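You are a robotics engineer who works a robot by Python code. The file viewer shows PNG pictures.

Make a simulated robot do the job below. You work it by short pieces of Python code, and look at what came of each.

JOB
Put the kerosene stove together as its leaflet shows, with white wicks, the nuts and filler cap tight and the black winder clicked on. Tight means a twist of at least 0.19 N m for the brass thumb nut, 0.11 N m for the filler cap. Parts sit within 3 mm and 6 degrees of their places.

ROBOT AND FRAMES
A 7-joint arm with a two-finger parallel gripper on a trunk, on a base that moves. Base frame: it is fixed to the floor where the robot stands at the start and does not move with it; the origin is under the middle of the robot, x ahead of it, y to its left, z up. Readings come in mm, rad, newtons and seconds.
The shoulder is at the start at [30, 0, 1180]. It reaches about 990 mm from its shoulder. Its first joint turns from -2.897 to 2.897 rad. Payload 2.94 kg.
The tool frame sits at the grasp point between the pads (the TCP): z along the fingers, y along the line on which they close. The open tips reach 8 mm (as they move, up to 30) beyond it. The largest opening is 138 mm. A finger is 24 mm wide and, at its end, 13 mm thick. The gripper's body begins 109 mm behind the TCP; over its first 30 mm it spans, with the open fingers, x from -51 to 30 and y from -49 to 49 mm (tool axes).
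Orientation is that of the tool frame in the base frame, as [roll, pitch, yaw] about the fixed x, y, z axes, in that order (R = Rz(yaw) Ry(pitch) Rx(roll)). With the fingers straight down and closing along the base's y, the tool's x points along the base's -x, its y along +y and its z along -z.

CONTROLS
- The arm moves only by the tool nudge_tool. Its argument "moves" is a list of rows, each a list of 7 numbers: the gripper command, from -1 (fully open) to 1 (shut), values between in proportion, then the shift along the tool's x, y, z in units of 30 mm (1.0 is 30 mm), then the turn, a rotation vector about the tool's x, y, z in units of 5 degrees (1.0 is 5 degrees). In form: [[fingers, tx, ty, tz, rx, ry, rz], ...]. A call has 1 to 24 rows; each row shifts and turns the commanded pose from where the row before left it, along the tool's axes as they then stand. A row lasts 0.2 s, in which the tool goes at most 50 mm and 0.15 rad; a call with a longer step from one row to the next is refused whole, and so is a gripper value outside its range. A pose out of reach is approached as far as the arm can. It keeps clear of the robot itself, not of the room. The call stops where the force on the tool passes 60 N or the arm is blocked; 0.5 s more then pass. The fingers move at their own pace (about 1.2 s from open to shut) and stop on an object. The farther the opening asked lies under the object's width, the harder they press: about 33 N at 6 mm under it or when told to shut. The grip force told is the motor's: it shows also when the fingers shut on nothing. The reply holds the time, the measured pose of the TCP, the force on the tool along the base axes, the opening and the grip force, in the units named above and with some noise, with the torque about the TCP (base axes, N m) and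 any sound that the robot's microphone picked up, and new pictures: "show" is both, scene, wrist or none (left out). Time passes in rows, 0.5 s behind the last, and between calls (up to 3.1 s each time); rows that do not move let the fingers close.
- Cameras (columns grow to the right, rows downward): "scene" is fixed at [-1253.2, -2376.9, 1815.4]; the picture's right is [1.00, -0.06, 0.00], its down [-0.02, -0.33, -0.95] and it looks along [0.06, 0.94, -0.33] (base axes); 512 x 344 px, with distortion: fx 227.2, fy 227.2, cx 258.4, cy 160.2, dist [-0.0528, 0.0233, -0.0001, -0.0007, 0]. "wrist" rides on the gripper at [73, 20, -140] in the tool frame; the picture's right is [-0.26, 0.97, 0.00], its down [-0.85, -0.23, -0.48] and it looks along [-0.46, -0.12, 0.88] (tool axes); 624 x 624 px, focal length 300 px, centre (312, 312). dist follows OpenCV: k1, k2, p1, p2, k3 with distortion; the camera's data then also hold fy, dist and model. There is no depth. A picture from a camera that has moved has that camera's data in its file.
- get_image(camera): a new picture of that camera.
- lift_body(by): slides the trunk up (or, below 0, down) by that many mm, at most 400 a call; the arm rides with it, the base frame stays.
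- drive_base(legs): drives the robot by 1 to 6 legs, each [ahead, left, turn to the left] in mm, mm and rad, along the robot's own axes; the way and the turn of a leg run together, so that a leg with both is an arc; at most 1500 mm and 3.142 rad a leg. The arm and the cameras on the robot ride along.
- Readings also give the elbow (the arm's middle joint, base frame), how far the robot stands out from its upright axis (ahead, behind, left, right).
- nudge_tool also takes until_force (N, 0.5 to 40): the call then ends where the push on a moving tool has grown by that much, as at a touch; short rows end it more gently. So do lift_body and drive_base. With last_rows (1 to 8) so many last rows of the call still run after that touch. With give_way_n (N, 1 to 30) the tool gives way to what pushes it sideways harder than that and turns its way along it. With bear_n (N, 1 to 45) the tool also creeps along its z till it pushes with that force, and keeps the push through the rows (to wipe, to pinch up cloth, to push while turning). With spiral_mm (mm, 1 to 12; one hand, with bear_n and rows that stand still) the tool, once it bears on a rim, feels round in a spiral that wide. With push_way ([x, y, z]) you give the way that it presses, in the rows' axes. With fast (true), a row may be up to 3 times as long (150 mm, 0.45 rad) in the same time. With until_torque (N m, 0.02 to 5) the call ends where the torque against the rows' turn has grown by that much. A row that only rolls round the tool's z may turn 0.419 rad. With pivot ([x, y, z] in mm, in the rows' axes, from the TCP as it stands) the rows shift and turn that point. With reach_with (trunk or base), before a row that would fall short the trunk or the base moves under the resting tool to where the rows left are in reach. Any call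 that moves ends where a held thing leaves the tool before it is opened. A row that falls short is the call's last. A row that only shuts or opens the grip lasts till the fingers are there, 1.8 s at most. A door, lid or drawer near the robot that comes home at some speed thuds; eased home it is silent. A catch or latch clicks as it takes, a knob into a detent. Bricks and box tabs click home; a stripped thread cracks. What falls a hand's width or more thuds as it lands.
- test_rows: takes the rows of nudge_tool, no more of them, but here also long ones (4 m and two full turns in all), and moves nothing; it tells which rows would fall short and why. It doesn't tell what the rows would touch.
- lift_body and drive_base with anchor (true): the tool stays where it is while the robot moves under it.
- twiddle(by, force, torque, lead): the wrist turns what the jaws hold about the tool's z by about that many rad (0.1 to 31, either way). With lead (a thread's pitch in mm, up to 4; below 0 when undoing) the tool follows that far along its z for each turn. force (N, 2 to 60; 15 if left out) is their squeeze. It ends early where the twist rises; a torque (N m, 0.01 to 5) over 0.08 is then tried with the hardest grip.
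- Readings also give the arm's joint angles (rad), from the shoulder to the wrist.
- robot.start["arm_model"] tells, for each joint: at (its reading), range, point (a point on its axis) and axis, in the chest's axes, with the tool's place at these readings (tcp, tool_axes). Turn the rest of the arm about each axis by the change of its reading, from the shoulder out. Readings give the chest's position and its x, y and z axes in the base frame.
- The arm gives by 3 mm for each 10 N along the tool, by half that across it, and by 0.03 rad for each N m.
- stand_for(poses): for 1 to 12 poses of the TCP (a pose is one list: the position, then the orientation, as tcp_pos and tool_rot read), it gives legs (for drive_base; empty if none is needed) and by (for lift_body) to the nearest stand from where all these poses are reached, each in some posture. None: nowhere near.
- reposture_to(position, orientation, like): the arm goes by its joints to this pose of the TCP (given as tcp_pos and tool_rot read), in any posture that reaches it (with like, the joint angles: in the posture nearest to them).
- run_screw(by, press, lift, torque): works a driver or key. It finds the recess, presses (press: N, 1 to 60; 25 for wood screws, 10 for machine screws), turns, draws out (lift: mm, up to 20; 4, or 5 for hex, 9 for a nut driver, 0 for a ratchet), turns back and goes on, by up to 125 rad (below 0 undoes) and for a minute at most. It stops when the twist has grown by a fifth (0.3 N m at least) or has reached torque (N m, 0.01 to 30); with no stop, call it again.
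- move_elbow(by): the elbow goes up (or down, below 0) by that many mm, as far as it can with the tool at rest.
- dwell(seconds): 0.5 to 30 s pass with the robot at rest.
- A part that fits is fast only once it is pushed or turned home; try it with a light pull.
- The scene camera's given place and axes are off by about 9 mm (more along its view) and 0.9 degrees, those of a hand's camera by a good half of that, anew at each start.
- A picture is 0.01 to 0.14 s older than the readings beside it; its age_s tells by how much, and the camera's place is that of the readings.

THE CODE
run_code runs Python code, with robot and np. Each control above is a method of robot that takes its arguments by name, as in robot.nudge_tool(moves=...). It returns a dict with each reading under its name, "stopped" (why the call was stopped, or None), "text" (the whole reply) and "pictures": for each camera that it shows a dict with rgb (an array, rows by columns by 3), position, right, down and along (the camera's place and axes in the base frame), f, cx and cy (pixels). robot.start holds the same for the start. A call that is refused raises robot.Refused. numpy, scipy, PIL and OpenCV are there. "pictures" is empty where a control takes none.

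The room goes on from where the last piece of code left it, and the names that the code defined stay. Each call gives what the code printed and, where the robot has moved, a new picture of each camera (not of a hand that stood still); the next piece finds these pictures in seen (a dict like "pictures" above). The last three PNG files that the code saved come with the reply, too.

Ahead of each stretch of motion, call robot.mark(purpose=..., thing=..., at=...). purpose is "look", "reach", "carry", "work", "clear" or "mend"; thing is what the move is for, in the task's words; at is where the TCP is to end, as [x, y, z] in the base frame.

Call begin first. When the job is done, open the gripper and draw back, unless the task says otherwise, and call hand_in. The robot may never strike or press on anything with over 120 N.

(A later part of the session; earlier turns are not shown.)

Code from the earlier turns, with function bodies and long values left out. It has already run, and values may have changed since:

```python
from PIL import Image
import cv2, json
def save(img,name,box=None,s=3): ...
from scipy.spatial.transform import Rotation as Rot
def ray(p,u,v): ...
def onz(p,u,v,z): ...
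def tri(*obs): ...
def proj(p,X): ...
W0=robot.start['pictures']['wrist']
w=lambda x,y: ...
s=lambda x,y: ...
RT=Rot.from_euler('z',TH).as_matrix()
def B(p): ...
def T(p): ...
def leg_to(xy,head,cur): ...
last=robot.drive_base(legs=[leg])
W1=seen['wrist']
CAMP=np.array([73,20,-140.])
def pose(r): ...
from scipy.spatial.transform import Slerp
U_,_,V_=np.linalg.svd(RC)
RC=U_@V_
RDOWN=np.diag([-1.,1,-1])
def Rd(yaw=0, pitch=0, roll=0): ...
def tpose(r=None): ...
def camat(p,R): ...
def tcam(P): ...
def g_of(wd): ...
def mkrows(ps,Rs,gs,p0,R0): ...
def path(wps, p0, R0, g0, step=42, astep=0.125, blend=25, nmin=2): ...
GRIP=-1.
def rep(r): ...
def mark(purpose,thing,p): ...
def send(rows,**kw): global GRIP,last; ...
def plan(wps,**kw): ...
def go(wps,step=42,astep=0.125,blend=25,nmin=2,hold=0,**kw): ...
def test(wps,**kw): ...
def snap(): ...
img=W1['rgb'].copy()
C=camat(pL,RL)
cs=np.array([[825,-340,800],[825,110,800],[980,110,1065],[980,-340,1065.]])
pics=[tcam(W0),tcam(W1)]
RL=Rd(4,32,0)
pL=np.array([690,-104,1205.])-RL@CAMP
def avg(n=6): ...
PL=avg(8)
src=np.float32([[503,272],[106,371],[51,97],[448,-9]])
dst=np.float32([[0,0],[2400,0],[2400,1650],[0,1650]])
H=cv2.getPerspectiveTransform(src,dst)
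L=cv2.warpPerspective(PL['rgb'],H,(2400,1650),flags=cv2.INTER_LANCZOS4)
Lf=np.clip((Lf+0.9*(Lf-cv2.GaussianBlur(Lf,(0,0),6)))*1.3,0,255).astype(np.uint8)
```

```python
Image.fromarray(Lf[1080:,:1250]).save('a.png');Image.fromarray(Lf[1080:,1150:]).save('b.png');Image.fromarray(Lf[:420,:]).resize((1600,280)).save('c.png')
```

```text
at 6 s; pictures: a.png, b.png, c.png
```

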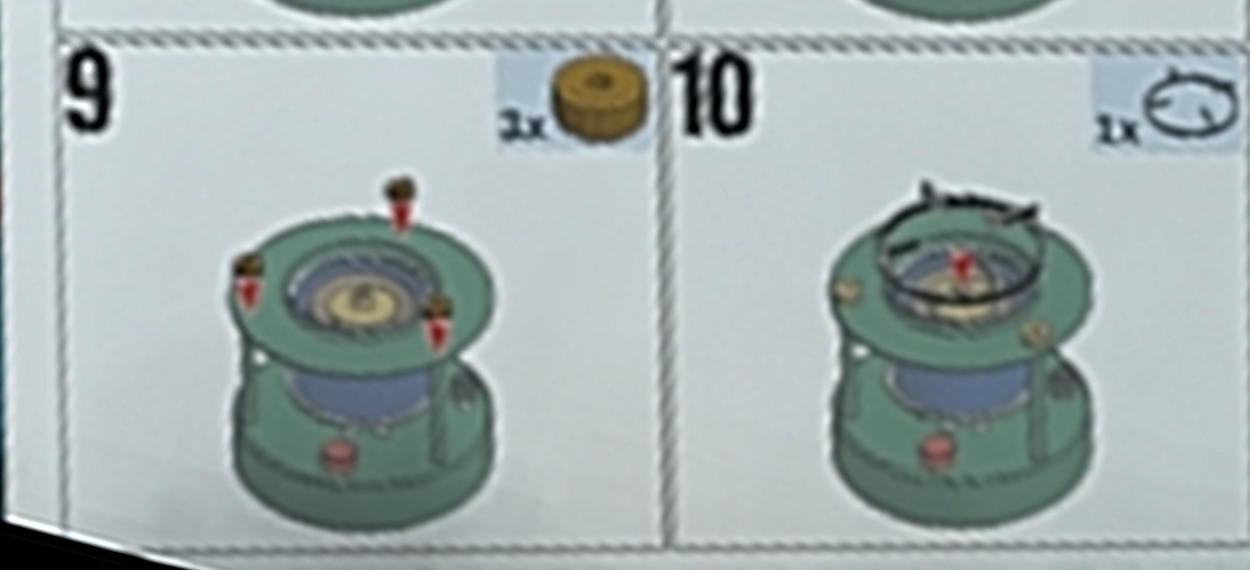

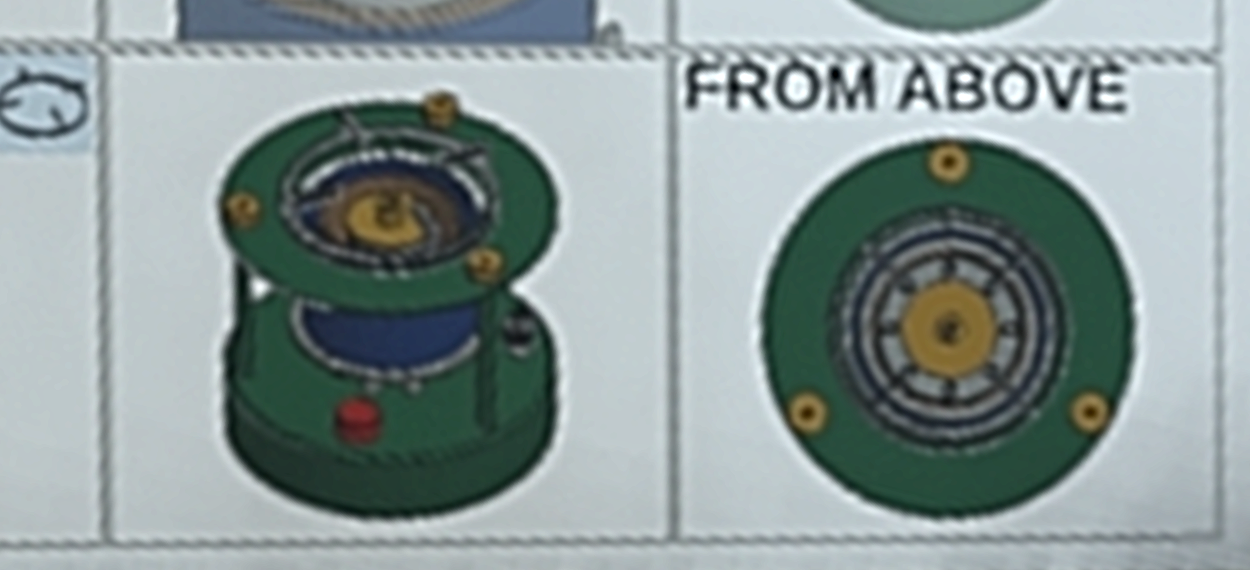

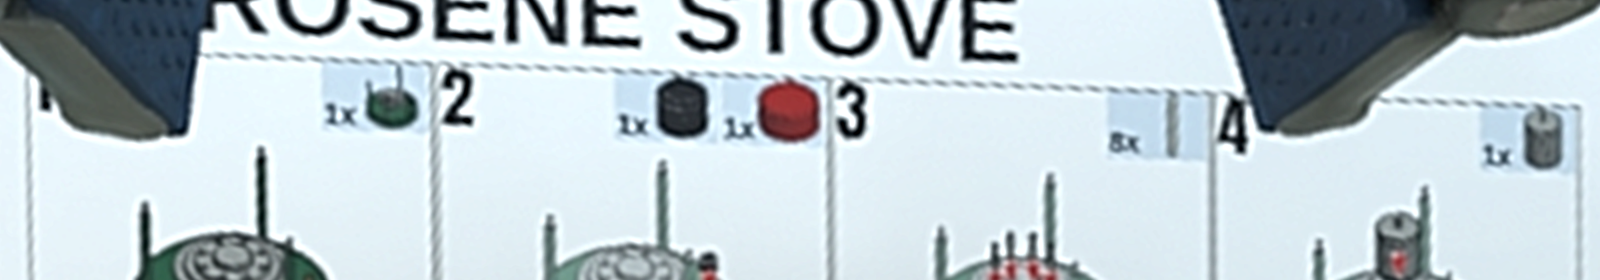

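```python
np.set_printoptions(precision=4)
ims=[]
for i in range(4):
    r=robot.get_image(camera='wrist');P=r['pictures']['wrist'];ims.append(P['rgb'].astype(float))
    print({k:v for k,v in r.items() if k not in('pictures',)},P['position'],P['along'],P['right'],P['age_s'])
print(np.std(ims[0]-ims[1]))
print(last['pictures'].keys(), last['tcp_pos'],last['tool_rot'])
p,R=pose(last);print(R.T@(P['position']-p),[R.T@P[k] for k in ('right','down','along')])
print(seen['wrist']['position'])
np.set_printoptions(precision=2)
print(last['text'])
```

```text
{'stopped': None, 'text': 'taken', 'taken': ''} [ 651.3  255.1 1206.7] [ 0.778   0.3736 -0.5051] [-0.3531  0.925   0.1403] 0.094
{'stopped': None, 'text': 'taken', 'taken': ''} [ 651.3  255.1 1206.7] [ 0.778   0.3736 -0.5051] [-0.3531  0.925   0.1403] 0.094
{'stopped': None, 'text': 'taken', 'taken': ''} [ 651.3  255.1 1206.7] [ 0.778   0.3736 -0.5051] [-0.3531  0.925   0.1403] 0.094
{'stopped': None, 'text': 'taken', 'taken': ''} [ 651.3  255.1 1206.7] [ 0.778   0.3736 -0.5051] [-0.3531  0.925   0.1403] 0.094
2.2517727837887302
dict_keys([]) [774.6, 314.9, 1124.9] [3.138, 0.554, -2.552]
[  72.3966   19.3601 -140.9045] [array([-0.2616,  0.9652,  0.0003]), array([-0.848 , -0.2298, -0.4776]), array([-0.4609, -0.1252,  0.8786])]
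[ 651.3  255.1 1206.7]
clock: 6.4
tcp_pos: [774.6, 314.9, 1124.9]
tool_rot: [3.138, 0.554, -2.552]
ft_force: [-0.4, -0.2, -0.3]
torque: [0.02, -0.03, 0.0]
grip_width: 138.0
grasp_force: 0.0
joint angles: [-0.81, 0.679, -0.576, 1.337, 0.258, 0.684, 0.206]
elbow: [409.3, -2.5, 1442.6]
joints allow a turn about the tool's z of: [3.316, -3.84]
trunk travel left (down, up): [-400.0, 54.0]
robot x, y, heading: [305.1, -250.5, 0.517]
stands out: [709.0, 283.0, 353.0, 283.0]
chest position: [305.6, -253.2, 1179.7]
chest axes: [[0.8699, 0.4933, 0.0], [-0.4933, 0.8699, 0.0], [0.0, -0.0001, 1.0]]
at 6 s; pictures: none, as the robot has not moved
```

```python
CAMP=np.array([72.5,19.4,-140.])
mark('reach','black winder',[540,-500,835])
go([([665,-300,1095],Rd(0),-1)])
P3=avg(4)
print(tpose()[1].T@(P3['position']-tpose()[0]))
save(P3['rgb'],'a.png',(130,40,450,360),4)
save(P3['rgb'],'b.png',(380,20,624,300),4)
```

```text
t 8.4 p [ 664.48 -302.04 1094.9 ] yaw -0.2 z [    5     2 -1000] F [ 0.15 -0.55  1.1 ] M [-0.02  0.04 -0.03] w 138.0 0.0 q [-0.59  0.46 -0.58  1.64  0.28  1.12 -0.07] stop: None
   >> joints allow a turn about the tool's z of: [3.665, -3.142]
[  72.75   20.76 -141.53]
at 8 s; pictures: scene, wrist, a.png, b.png
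```

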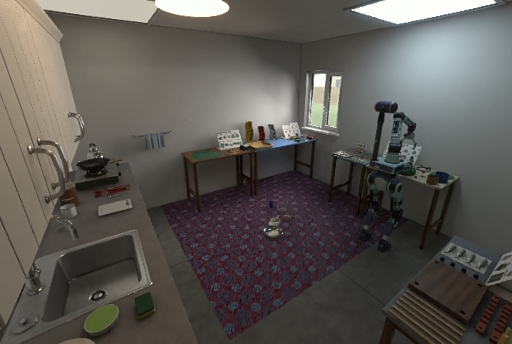

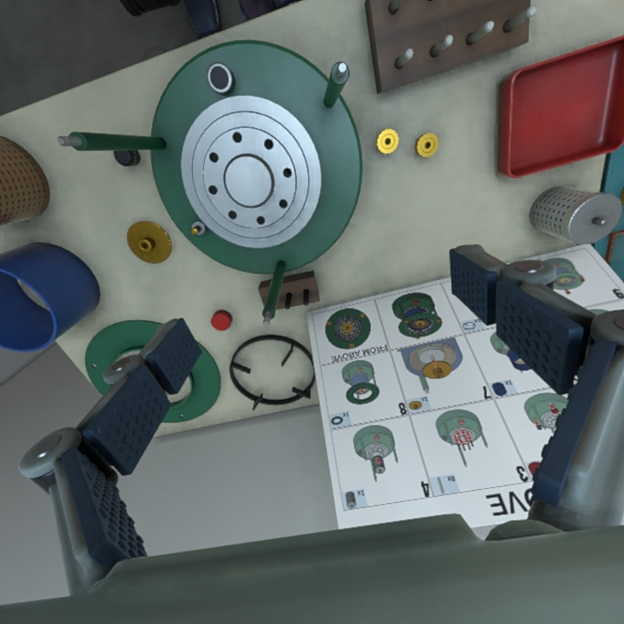

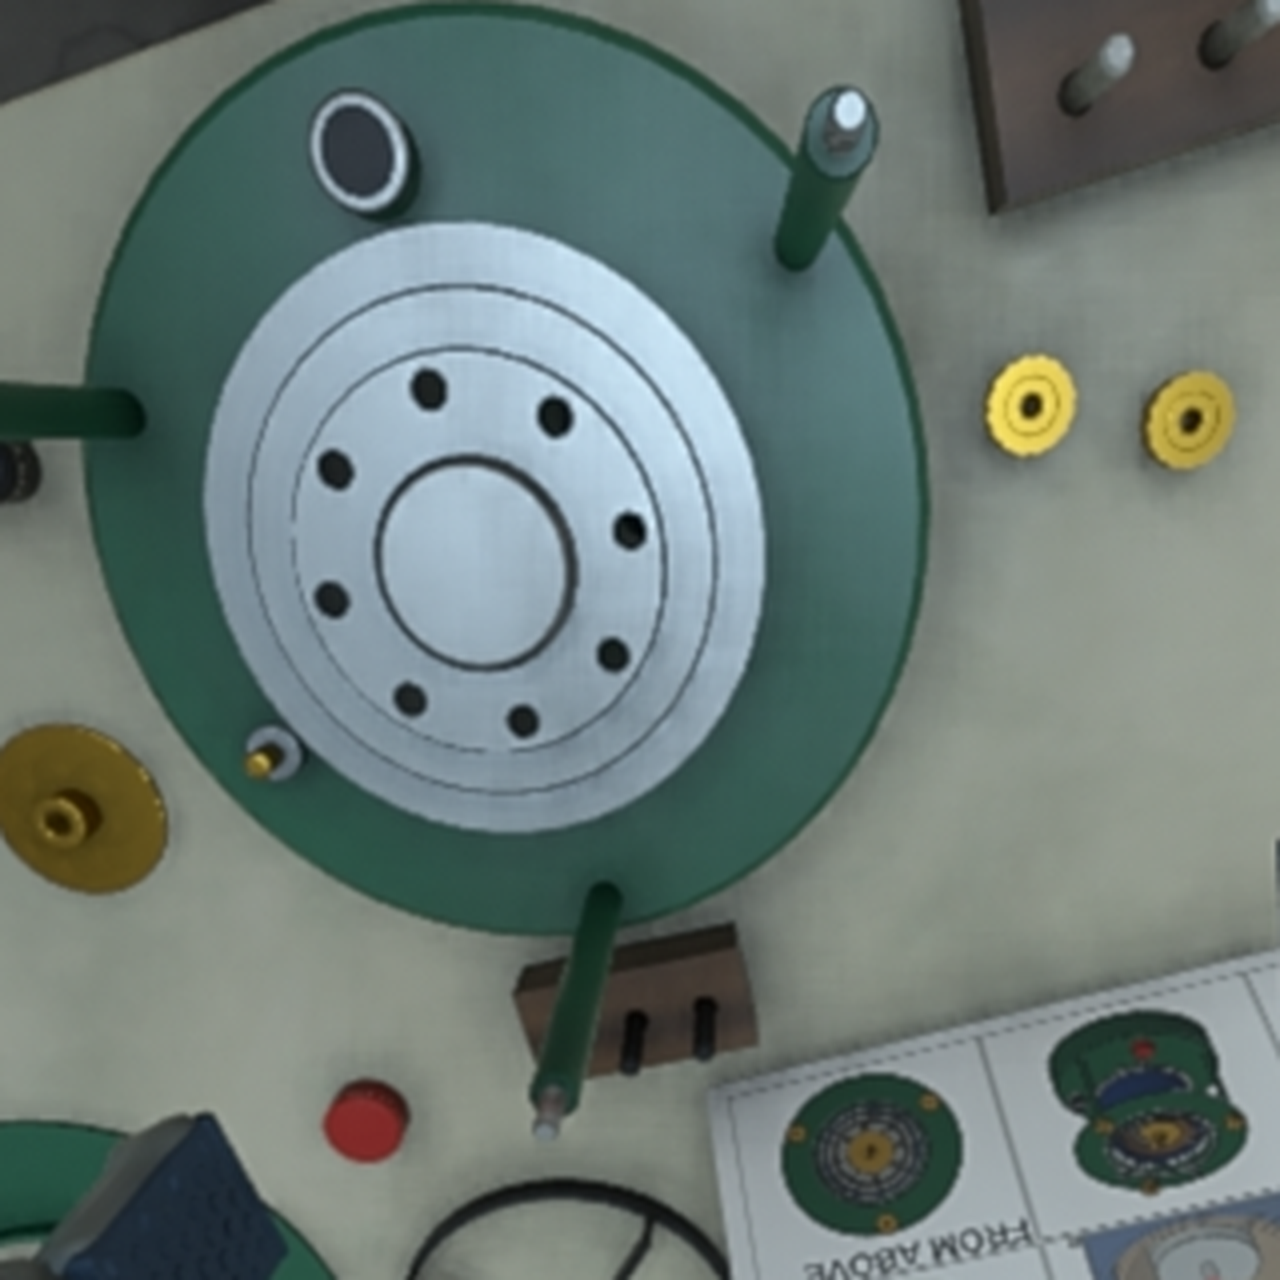

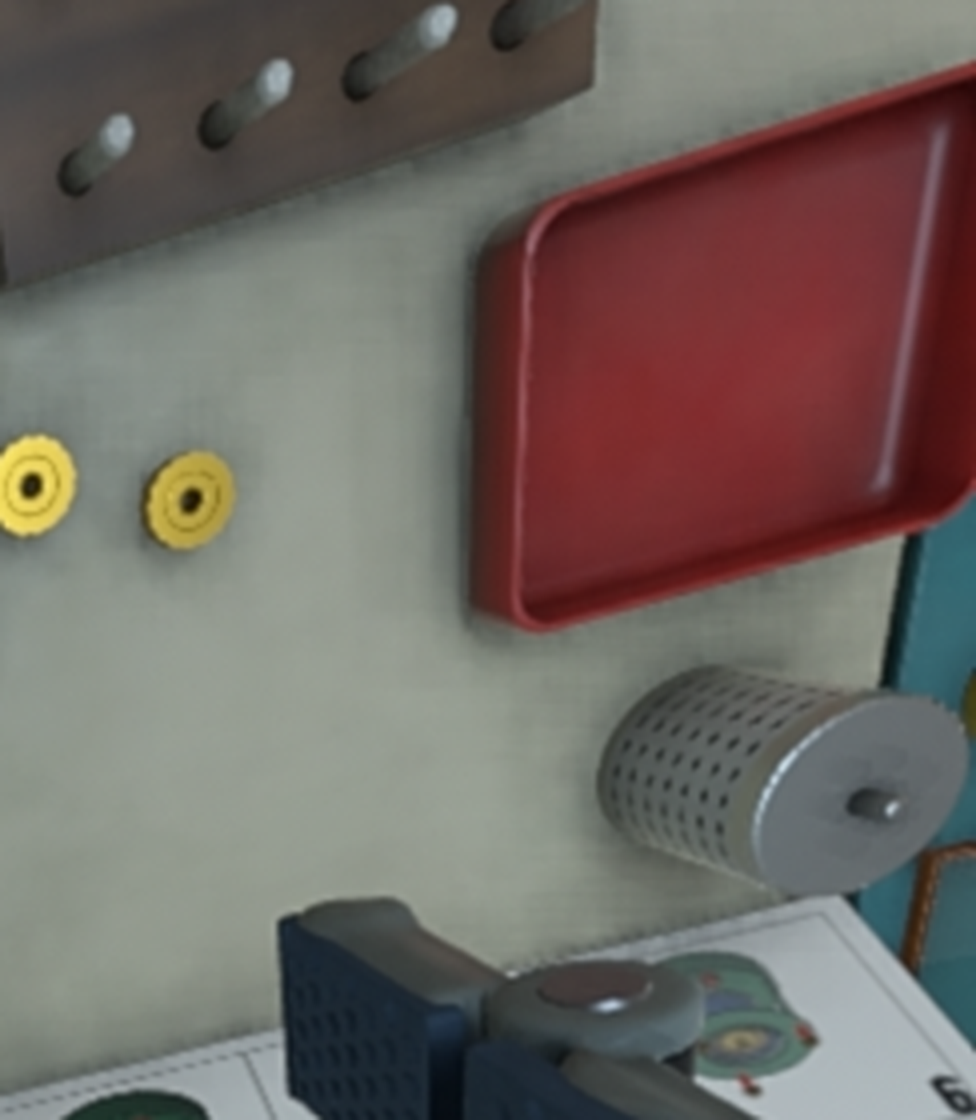

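```python
from scipy.optimize import least_squares
from scipy import ndimage as ndi
def gray(P): return P['rgb'].astype(float).mean(2)
def blob(P,u,v,r=6,dark=True,ch=None):
    g=gray(P) if ch is None else ch
    for it in range(3):
        x0,y0=int(u-r-1),int(v-r-1);sub=g[max(y0,0):y0+2*int(r)+4,max(x0,0):x0+2*int(r)+4]
        yy,xx=np.mgrid[:sub.shape[0],:sub.shape[1]];xx=xx+max(x0,0)+.5;yy=yy+max(y0,0)+.5
        d=np.hypot(xx-u,yy-v);m=d<=r
        a=sub if not dark else -sub
        bg=np.median(a[(d>r-1.5)&m]);pk=a[d<max(1.5,r/2.5)].max()
        wt=np.clip(((a-bg)/(pk-bg)-0.3)/0.4,0,1)*m
        u,v=(wt*xx).sum()/wt.sum(),(wt*yy).sum()/wt.sum()
    return np.array([u,v]),np.sqrt(wt.sum()/np.pi)
OBS={}  # name -> list of (picture index,u,v,sigma)
def ob(n,i,uv,sg=0.3): OBS.setdefault(n,[]);OBS[n]=[o for o in OBS[n] if o[0]!=i]+[(i,float(uv[0]),float(uv[1]),sg)]
print(len(pics))
h3=[(428,388),(554,416),(629,531),(613,655),(523,721),(410,699),(332,599),(336,469)]
for k,(x,y) in enumerate(h3):
    uv,r=blob(pics[3],130+x/4,40+y/4,7.5);ob('h%d'%k,3,uv,0.2);X=onz(pics[3],*uv,912)
    out=[uv,r]
    for i in (0,1):
        q=proj(pics[i],X)
        g=ndi.gaussian_filter(gray(pics[i]),1.2);x0,y0=int(q[0])-6,int(q[1])-6
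        j=np.unravel_index(np.argmin(g[y0:y0+13,x0:x0+13]),(13,13))
        uv2,r2=blob(pics[i],x0+j[1]+.5,y0+j[0]+.5,5);ob('h%d'%k,i,uv2,0.2);out+=[uv2,uv2-q]
    print(k,out)
# automatic features
sift=cv2.SIFT_create(contrastThreshold=0.015)
FM=np.full((624,624),255,np.uint8)
cv2.fillPoly(FM,[np.array([[0,624],[0,430],[180,305],[215,350],[140,470],[160,545],[470,500],[520,505],[540,410],[440,300],[440,235],[560,250],[624,300],[624,624]])],0)
def feats(P,mask=FM):
    g=cv2.cvtColor(cv2.resize(P['rgb'],None,fx=2,fy=2,interpolation=cv2.INTER_CUBIC),cv2.COLOR_RGB2GRAY)
    k,d=sift.detectAndCompute(g,cv2.resize(mask,None,fx=2,fy=2));return (np.array([q.pt for q in k])+0.25)/2,d
FT=[feats(P) for P in pics]
MT=[]
for i in range(4):
    for j in range(i+1,4):
        ms=cv2.BFMatcher().knnMatch(FT[i][1],FT[j][1],k=2);n=0
        for a,b in ms:
            if a.distance<0.72*b.distance:
                ua,ub=FT[i][0][a.queryIdx],FT[j][0][a.trainIdx]
                X,e=tri((pics[i],*ua),(pics[j],*ub))
                dd=np.linalg.norm(X-pics[i]['position'])
                if e[0]/dd<0.015 and -60<X[2]<1100: MT.append((i,ua,j,ub,X));n+=1
        print(i,j,n)
```

```text
4
0 [array([237.31, 137.44]), np.float64(4.885896622267379), array([418.73, 349.33]), array([ 2.94, -0.44]), array([438.06, 191.84]), array([2.45, 0.2 ])]
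1 [array([268.79, 144.25]), np.float64(4.741853968879873), array([438.11, 344.35]), array([ 3.95, -0.58]), array([460.31, 196.52]), array([2.42, 0.16])]
2 [array([287.49, 172.82]), np.float64(4.314488045540892), array([452.75, 352.47]), array([3.81, 0.9 ]), array([468.67, 216.57]), array([2.25, 0.05])]
3 [array([283.3 , 203.85]), np.float64(4.150928065371076), array([454.66, 365.99]), array([3.62, 0.79]), array([459.23, 238.83]), array([ 2.18, -0.06])]
4 [array([260.85, 220.42]), np.float64(4.023459821867448), array([443.64, 378.06]), array([3.63, 0.58]), array([438.5 , 251.02]), array([ 2.16, -0.04])]
5 [array([232.6 , 214.99]), np.float64(4.122760065516395), array([426.47, 382.23]), array([3.79, 0.5 ]), array([417.92, 247.07]), array([2.23, 0.  ])]
6 [array([213., 190.]), np.float64(4.368014503527347), array([412.5, 376.4]), array([3.98, 0.51]), array([408.42, 228.86]), array([ 2.33, -0.02])]
7 [array([213.86, 157.5 ]), np.float64(4.662867531316913), array([408.56, 363.38]), array([3.25, 0.55]), array([416.23, 205.85]), array([2.46, 0.14])]
0 1 104
0 2 14
0 3 22
1 2 33
1 3 75
2 3 242
at 8 s; pictures: none, as the robot has not moved
```

```python
from scipy.sparse import lil_matrix
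CAL=np.zeros(6)  # rotvec in camera axes (rad), offset in camera axes (mm)
DEV={}
def fix(P,cal=None,dev=None):
    cal=CAL if cal is None else cal
    C=np.stack([P['right'],P['down'],P['along']],1);U_,_,V_=np.linalg.svd(C);C=U_@V_
    pos=P['position']+C@cal[3:6];C=C@Rot.from_rotvec(cal[:3]).as_matrix()
    if dev is not None: pos=pos+dev[3:];C=Rot.from_rotvec(dev[:3]).as_matrix()@C
    Q=dict(P);Q.update(position=pos,right=C[:,0],down=C[:,1],along=C[:,2]);return Q
def cam(i): return fix(pics[i],CAL,DEV.get(i))
def BA(sp=0.3,sr=0.0004,useM=True,verbose=True,extra=None):
    global CAL,DEV,PT
    tracks=[o for n,o in OBS.items() if len(o)>=2];names=[n for n,o in OBS.items() if len(o)>=2]
    if useM: tracks+=[[(i,*ua,0.5),(j,*ub,0.5)] for i,ua,j,ub,X in MT]
    I=np.array([o[0] for t in tracks for o in t]);K=np.array([k for k,t in enumerate(tracks) for o in t])
    UV=np.array([o[1:3] for t in tracks for o in t]);SG=np.array([o[3] for t in tracks for o in t])
    used=sorted(set(I));ix={i:k for k,i in enumerate(used)};II=np.array([ix[i] for i in I]);n=len(tracks)
    def solve(x):
        cs=[fix(pics[i],x[:6],x[6+6*k:12+6*k]) for k,i in enumerate(used)]
        O=np.array([c['position'] for c in cs])[II];C=np.array([np.stack([c['right'],c['down'],c['along']],1) for c in cs])[II]
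        d=np.einsum('nij,nj->ni',C,np.c_[(UV-312)/299.6,np.ones(len(UV))]);d/=np.linalg.norm(d,axis=1)[:,None]
        M=np.eye(3)-d[:,:,None]*d[:,None,:];wt=1/SG**2
        for it in range(2):
            A=np.zeros((n,3,3));b=np.zeros((n,3));np.add.at(A,K,M*wt[:,None,None]);np.add.at(b,K,np.einsum('nij,nj->ni',M,O)*wt[:,None])
            X=np.linalg.solve(A+1e-14*np.eye(3),b[...,None])[...,0];wt=1/SG**2/np.sum((X[K]-O)**2,1)*1e5
        q=np.einsum('nji,nj->ni',C,X[K]-O);return X,(312+299.6*q[:,:2]/q[:,2:]-UV)
    def res(x):
        X,e=solve(x);e=e/SG[:,None];m=np.sum(e**2,1,keepdims=True)+1e-12;e=e*np.sqrt(2.*np.log1p(m/2.)/m)
        dv=x[6:].reshape(-1,6)
        r=[e.ravel(),x[:3]/0.008,x[3:6]/[3.5,3.5,5],(dv[:,:3]/sr).ravel(),(dv[:,3:]/sp).ravel()]
        if extra: r.append(extra(x[:6],dict(zip(names,X))))
        return np.concatenate(r)
    x0=np.concatenate([CAL]+[DEV.get(i,np.zeros(6)) for i in used]);sc=np.tile([.001]*3+[1]*3,len(used)+1)
    s_=least_squares(lambda y:res(y*sc),x0/sc,diff_step=None,max_nfev=40);x=s_.x*sc
    CAL=x[:6];DEV={i:x[6+6*k:12+6*k] for k,i in enumerate(used)};X,e=solve(x);PT=dict(zip(names,X))
    sd=np.sqrt(np.diag(np.linalg.inv(s_.jac.T@s_.jac)))
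    print('cal mrad/mm',CAL/sc[:6],'+-',sd[:6],'median px',np.median(np.hypot(*e.T)))
    if verbose:
        for k,i in enumerate(used): print(' dev',i,DEV[i]/sc[:6])
        for k,nm in enumerate(names): print(nm,X[k],np.round(np.hypot(*e[K==k].T),2))
    return X
X=BA()
tb=X[8:][(abs(X[8:,2]-800)<15)];print(np.median(tb[:,2]),len(tb), np.median(X[8:][X[8:,2]<100][:,2]))
save(P3['rgb'],'a.png',(430,230,560,360),8);save(P3['rgb'],'b.png',(90,300,220,430),8)
```

```text
cal mrad/mm [-3.01 -6.04  3.59  1.21 -0.48  6.2 ] +- [1.14 1.18 1.2  1.5  1.18 1.01] median px 0.12276256404990958
 dev 0 [ 0.1  -0.32 -0.23  0.02 -0.02  0.13]
 dev 1 [-0.06  0.37  0.22 -0.24  0.26  0.11]
 dev 2 [ 0.36 -0.05 -0.31  0.03  0.05  0.01]
 dev 3 [-0.34 -0.07  0.44  0.19 -0.29 -0.25]
h0 [ 567.99 -344.78  909.52] [0.22 0.56 0.62]
h1 [ 581.16 -318.38  909.74] [0.47 0.66 0.36]
h2 [ 608.82 -309.52  911.5 ] [0.17 0.22 0.26]
h3 [ 634.83 -322.47  911.44] [0.15 0.22 0.2 ]
h4 [ 644.1  -350.07  911.35] [0.11 0.18 0.16]
h5 [ 631.04 -376.1   911.47] [0.11 0.22 0.18]
h6 [ 603.46 -385.27  911.54] [0.09 0.29 0.22]
h7 [ 577.3  -372.55  911.08] [0.17 0.36 0.18]
805.2740711868279 15 9.899518936363332
at 8 s; pictures: a.png, b.png
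```

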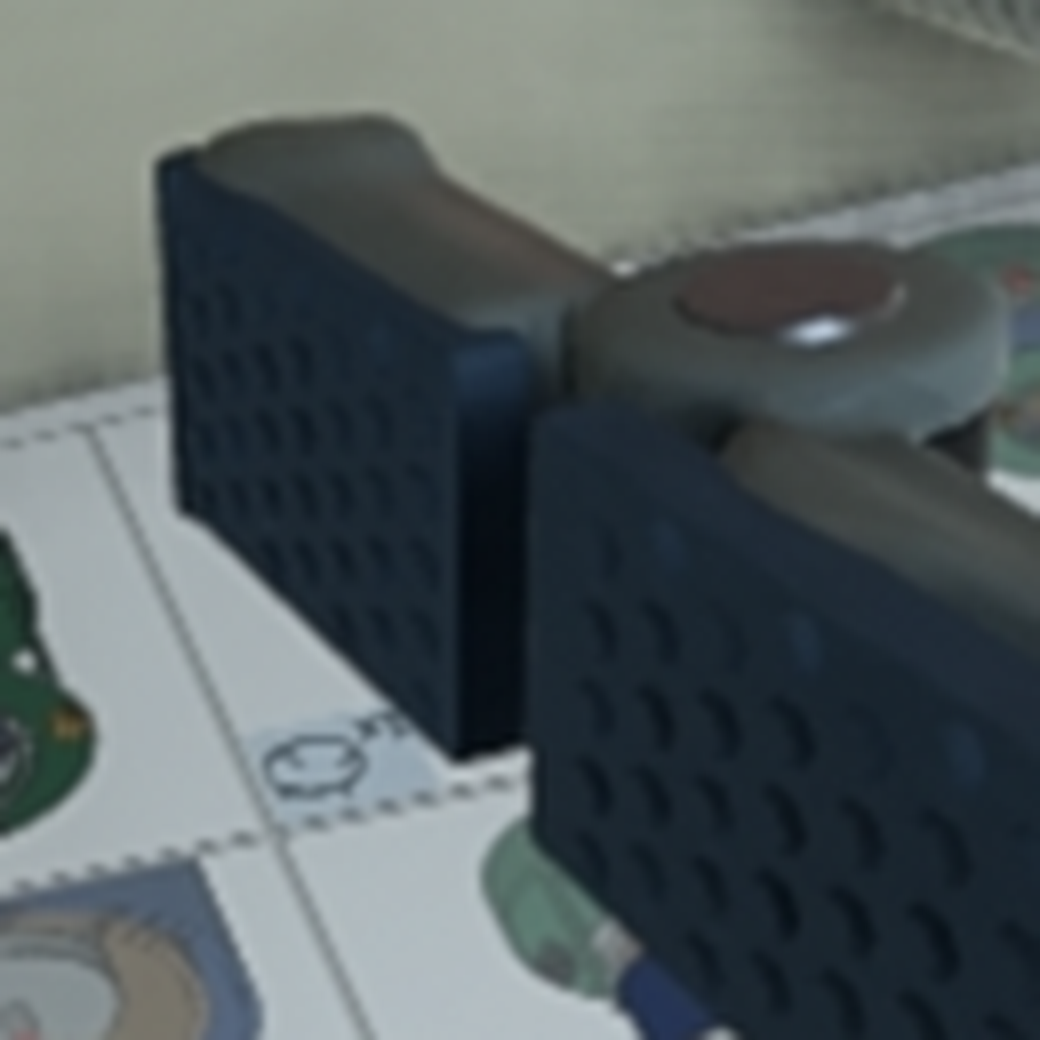

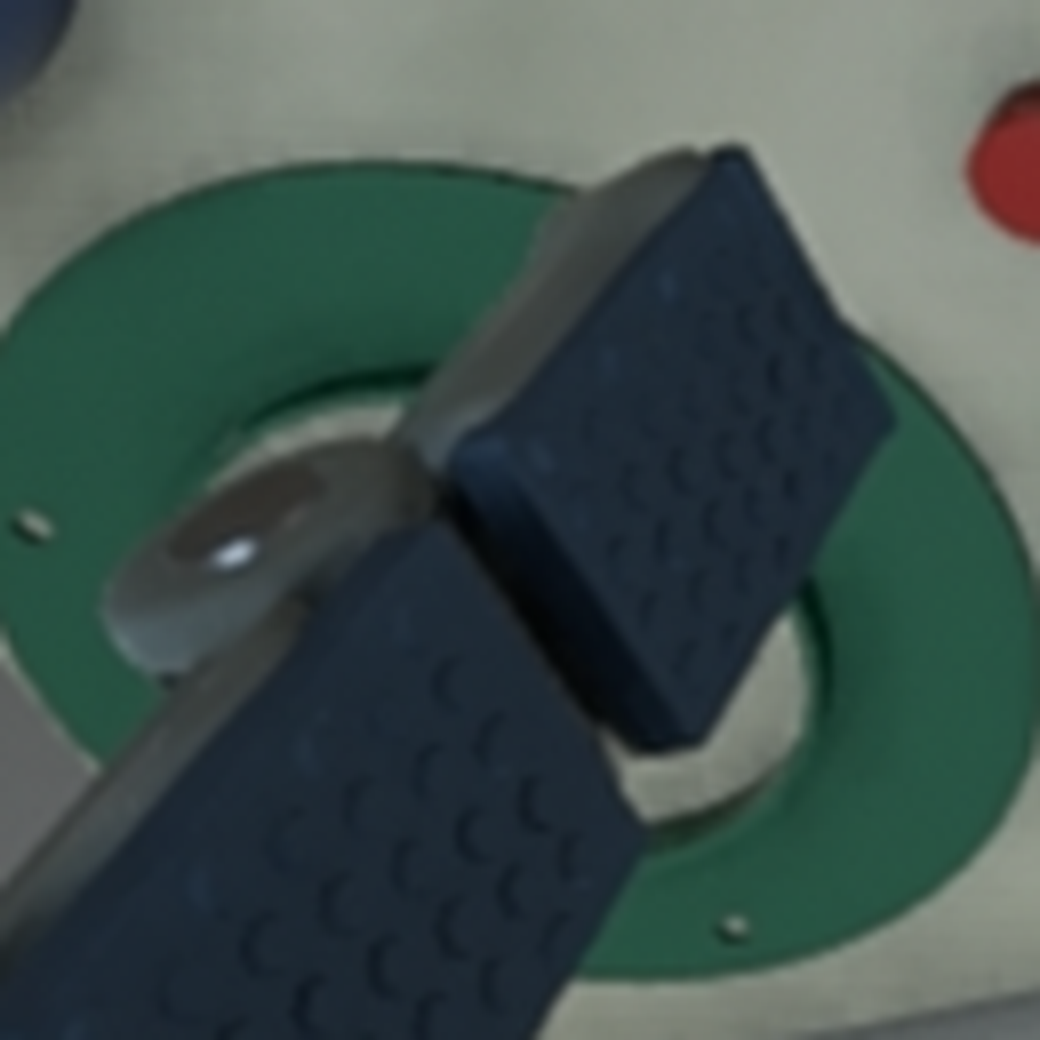

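```python
def toolcam(): return fix(camat(np.zeros(3),np.eye(3)))
def onplane(P,u,v,ax,val):
    o,d=ray(P,u,v);return o+d*(val-o[ax])/d[ax]
TC=toolcam()
for (x,y) in [(155,160),(178,512),(455,765),(455,350)]: print(onplane(TC,430+x/8,230+y/8,1,69))
for (x,y) in [(745,145),(900,420),(700,750),(505,440)]: print(onplane(TC,90+x/8,300+y/8,1,-69))
a3=lambda x,y:(130+x/4,40+y/4); b3=lambda x,y:(380+x/4,20+y/4)
a1=lambda x,y:(120+x/4,100+y/4); b1=lambda x,y:(330+x/4,40+y/4); a0=lambda x,y:(210+x/2.6,60+y/2.6)
def t3(n,*o):
    X,e=tri(*[(cam(i),*uv) for i,uv in o]);print(n,X,e);return X
t3('filler',(3,a3(358,151)),(1,b1(363,425)),(0,a0(474,679)))
t3('spindle top',(3,a3(258,767)),(1,b1(171,869)),(0,a0(490,859)))
t3('spindle collar',(3,a3(273,754)),(1,b1(165,857)))
t3('postL top',(3,a3(848,108)),(1,b1(1008,502)),(0,a0(759,751)))
t3('postL shoulder',(3,a3(841,131)),(1,b1(957,500)))
t3('postR top',(3,(62,140.5)),(1,b1(189,678)),(0,a0(441,931)))
t3('postB top',(3,a3(546,1130)),(1,b1(560,1165)),(0,a0(728,1001)))
t3('postL foot',(3,a3(795,248)),(1,b1(662,482)))
t3('boss',(3,a3(475,563)),(1,b1(444,731)),(0,a0(581,800)))
t3('cap',(3,a3(364,1126)),(1,a1(931,908)),(0,a0(526,928)))
t3('winder',(1,a1(756,384)),(0,a0(319,783)))
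t3('spreader',(3,a3(62,821)),(1,a1(746,661)),(0,a0(377,877)))
t3('nut1',(3,a3(1031,405)),(1,b1(765,580)))
t3('nut2',(3,a3(1191,420)),(1,b1(890,592)))
t3('wick',(3,b3(119,131)),(1,b1(941,353)))
t3('corner',(1,a1(20,377)),(0,a0(33,897)))
t3('corner',(1,a1(535,1320)),(0,a0(435,1155)))
```

```text
[13.51 69.   -0.21]
[-9.4  69.   -0.52]
[ -7.12  69.   -34.04]
[ 15.25  69.   -33.97]
[ 11.02 -69.     5.31]
[-12.74 -69.     5.46]
[-11.27 -69.   -28.99]
[ 11.74 -69.   -28.36]
filler [ 515.71 -349.02  876.29] [0.29 0.4  0.33]
spindle top [ 639.59 -433.69  882.32] [0.7  0.21 0.74]
spindle collar [ 638.94 -433.8   869.93] [0.15 0.15]
postL top [ 559.46 -252.76 1006.82] [0.2  0.6  0.66]
postL shoulder [ 559.82 -252.61  992.44] [0.26 0.26]
postR top [ 547.08 -434.37 1006.53] [0.99 0.54 1.19]
postB top [ 712.58 -354.35 1005.02] [1.18 1.61 1.65]
postL foot [ 560.3  -253.38  864.14] [0.33 0.33]
boss [ 604.73 -346.91  920.1 ] [0.71 0.53 0.63]
cap [ 791.27 -488.4   813.98] [0.45 0.25 0.36]
winder [ 540.47 -503.2   819.93] [0.33 0.33]
spreader [ 646.66 -537.55  818.75] [0.67 0.55 0.61]
nut1 [ 613.12 -191.59  817.24] [0.07 0.07]
nut2 [ 630.29 -145.88  817.11] [0.24 0.24]
wick [ 545.24 -172.09  868.43] [0.52 0.52]
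corner [ 462.31 -781.12  801.32] [1.95 1.95]
corner [1016.98 -778.42  807.14] [1.41 1.41]
at 8 s; pictures: none, as the robot has not moved
```

```python
Rw=Rd(90,18); zw=Rw[:,2]
pw=np.array([540.5,-503.2,810.])-zw*95
print(pw)
wps=[([590,-470,1085],Rd(45,8),-0.5),([545,-550,1010],Rd(80,16),0.1),(pw,Rw,g_of(46))]
test(wps)
go(wps,blend=50)
P4=avg(4)
print(tpose()[1].T@(P4['position']-tpose()[0]))
save(P4['rgb'],'a.png',(200,140,440,380),5)
```

```text
[ 540.5  -532.56  900.35]
every row is in reach
t 12.3 p [ 541.08 -531.69  900.5 ] yaw 90.2 z [  -1  310 -951] F [0.5  0.06 0.  ] M [0.01 0.   0.01] w 45.6 0.2 q [ 0.35  0.66 -0.27  1.98  0.62  0.8  -2.66] stop: None
   >> joints allow a turn about the tool's z of: [6.109, -1.745]
[  71.78   19.74 -140.78]
at 12 s; pictures: scene, wrist, a.png
```

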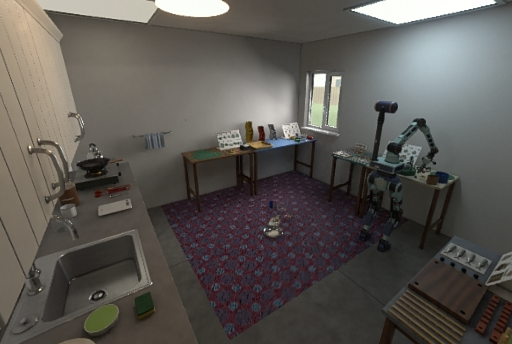

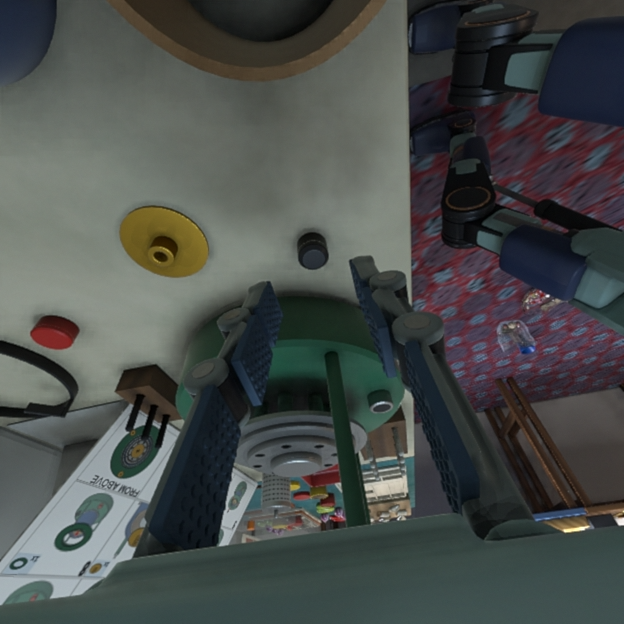

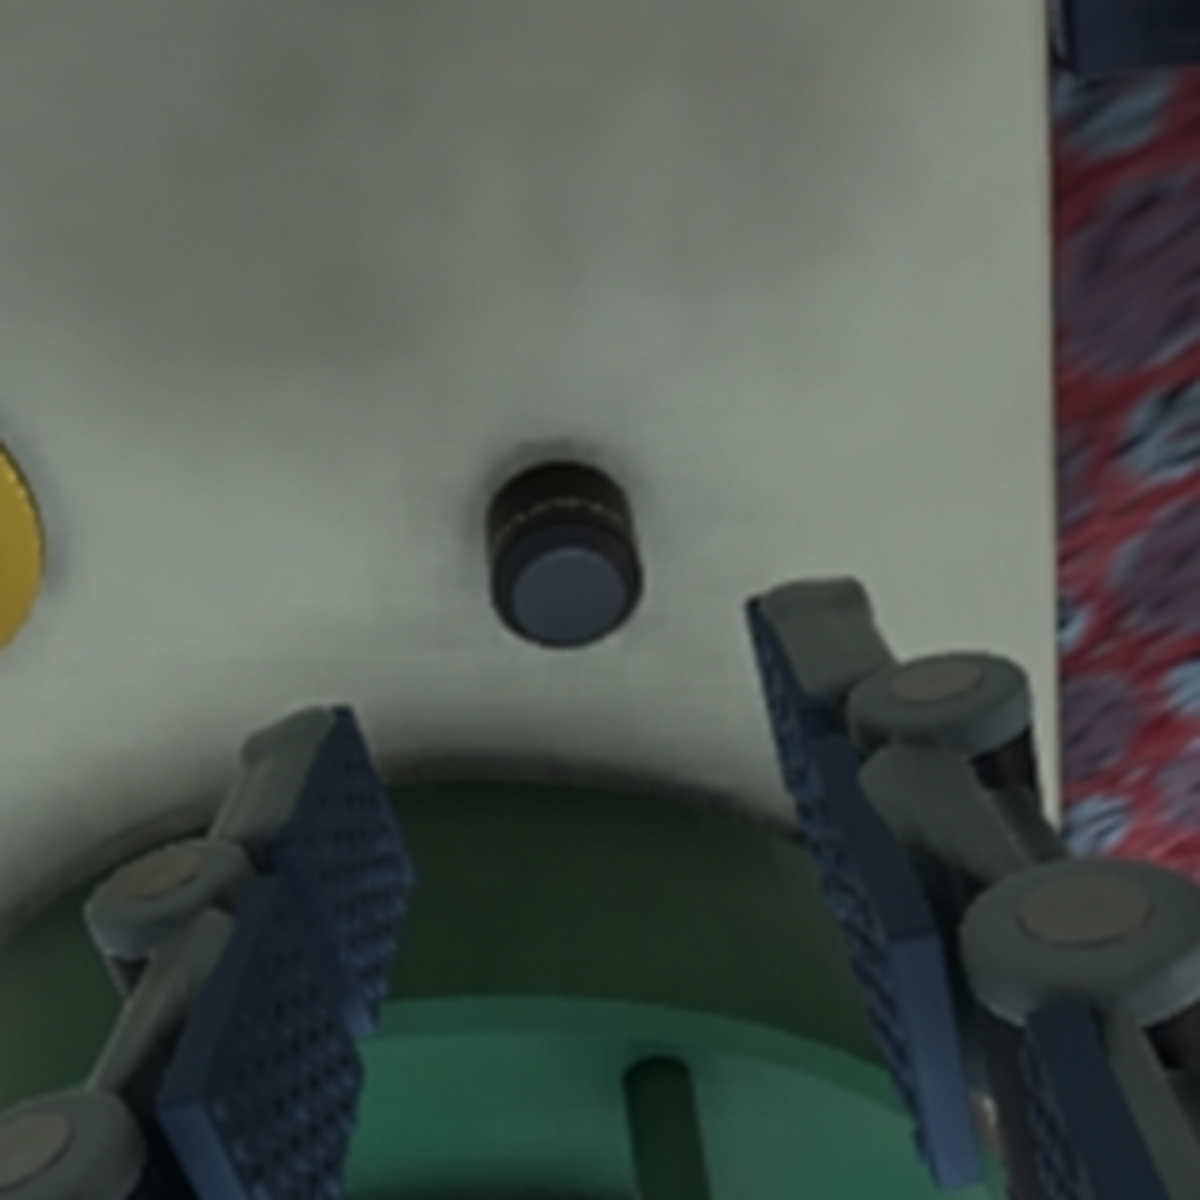

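```python
def circ(c,r,n=72,a0=0,a1=360,ax=None):
    a=np.radians(np.linspace(a0,a1,n,endpoint=(a1-a0)<360));q=np.c_[np.cos(a),np.sin(a),0*a]*r
    if ax is not None: q=q@ax.T
    return np.array(c,float)+q
def view(P,name,c=None,half=60,s=8,curves=(),pts=(),box=None,gain=1.,gam=1.):
    if box is None:
        q=proj(P,c) if len(c)==3 else c; x0,y0=int(np.clip(q[0]-half,0,624-2*half)),int(np.clip(q[1]-half,0,624-2*half));box=(x0,y0,x0+2*half,y0+2*half)
    im=P['rgb'][box[1]:box[3],box[0]:box[2]];im=np.array(Image.fromarray(im).resize((im.shape[1]*s,im.shape[0]*s),Image.LANCZOS))
    im=np.clip(255*(im/255.)**gam*gain,0,255).astype(np.uint8)
    for cv in curves:
        for q in (proj(P,cv)-box[:2])*s: cv2.circle(im,(int(q[0]),int(q[1])),1,(255,255,0),-1)
    for X in pts:
        q=((proj(P,X) if len(X)==3 else np.array(X))-box[:2])*s;cv2.drawMarker(im,(int(q[0]),int(q[1])),(255,0,255),cv2.MARKER_CROSS,10,1)
    if name: Image.fromarray(im).save(name);print(name,'box',box,'s',s)
    return im
def edgepts(P,c,r,a0=0,a1=360,rng=2.5,sign=0,n=60,thr=4,ch=None,ax=None):
    X=circ(c,r,n,a0,a1,ax);q=proj(P,X);q2=proj(P,circ(c,r+.1,n,a0,a1,ax));tq=proj(P,circ(c,r,n,a0+.5,a1+.5,ax))-q
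    nn=np.c_[tq[:,1],-tq[:,0]];nn/=np.linalg.norm(nn,axis=1)[:,None];nn*=np.sign(np.sum(nn*(q2-q),1))[:,None]
    ts=np.arange(-rng-.5,rng+.51,.125);S=q[:,None]+ts[None,:,None]*nn[:,None]-.5
    im=P['rgb'].astype(float) if ch is None else ch(P['rgb'].astype(float))[...,None]
    V=np.stack([ndi.map_coordinates(im[...,k],[S[...,1],S[...,0]],order=3,mode='nearest') for k in range(im.shape[2])],-1)
    D=(V[:,8:]-V[:,:-8]);tt=ts[4:-4]
    G=np.linalg.norm(D,axis=2)/np.sqrt(im.shape[2]) if sign==0 else sign*D.mean(2)
    j=G.argmax(1);ok=(G.max(1)>thr)&(j>0)&(j<len(tt)-1)&(q.min(1)>2)&(q.max(1)<622)
    return (q+tt[j][:,None]*nn)[ok]
def fitcirc(specs,c,r,fz=None,fr=None,its=(3,2,1.5),**kw):
    # specs: (camera, a0, a1) ; horizontal circle
    c=np.array(c,float)
    for rng in its:
        E=[(sp[0],edgepts(sp[0],c,r,*sp[1:3],rng=rng,**kw)) for sp in specs]
        def res(x):
            z=x[2] if fz is None else fz;rr=x[3] if fr is None else fr;out=[[(x[2]-z)*1.,(x[3]-rr)*1.]]
            for P,e in E:
                if not len(e): continue
                d=P['along']+np.outer((e[:,0]-312)/299.6,P['right'])+np.outer((e[:,1]-312)/299.6,P['down'])
                t=(z-P['position'][2])/d[:,2];X=P['position']+d*t[:,None]
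                out.append((np.hypot(X[:,0]-x[0],X[:,1]-x[1])-rr)*299.6/t)
            return np.concatenate(out)
        s_=least_squares(res,[*c,r],loss='cauchy',f_scale=0.3);c,r=s_.x[:3],s_.x[3]
    print('circle',c,'r %.2f'%r,'n',[len(e) for _,e in E],'med px %.2f'%np.median(abs(s_.fun)))
    return c,r
c4=cam(4)
cw,rw=fitcirc([(c4,0,360)],onz(c4,200+568/5,140+597/5,820),7.5,fz=820,sign=-1)
ob('winder',4,proj(c4,cw),0.3);ob('winder',1,blob(pics[1],*a1(756,384),5.5,dark=False)[0],0.4)
view(c4,'a.png',[646.7,-537.5,812],60,8,pts=[[646.66,-537.55,818.75]],curves=[circ([646.7,-537.5,803],30)])
view(c4,'b.png',box=(220,370,420,500),s=6,pts=[PT['h%d'%k] for k in range(8)]+[[515.71,-349.02,876.29]])
view(c4,'c.png',[791,-488,810],40,10,pts=[[791.27,-488.4,813.98]])
print(onplane(TC,200+747/5,140+602/5,1,22.8),onplane(TC,200+350/5,140+708/5,1,-22.8),onplane(TC,200+414/5,140+878/5,1,-22.8))
```

```text
circle [ 540.78 -501.87  820.  ] r 8.52 n [60] med px 0.15
a.png box (104, 191, 224, 311) s 8
b.png box (220, 370, 420, 500) s 6
c.png box (17, 292, 97, 372) s 10
[ 34.14  22.8  -36.64] [ 10.3  -22.8   28.05] [-13.57 -22.8   28.31]
at 12 s; pictures: a.png, b.png, c.png
```

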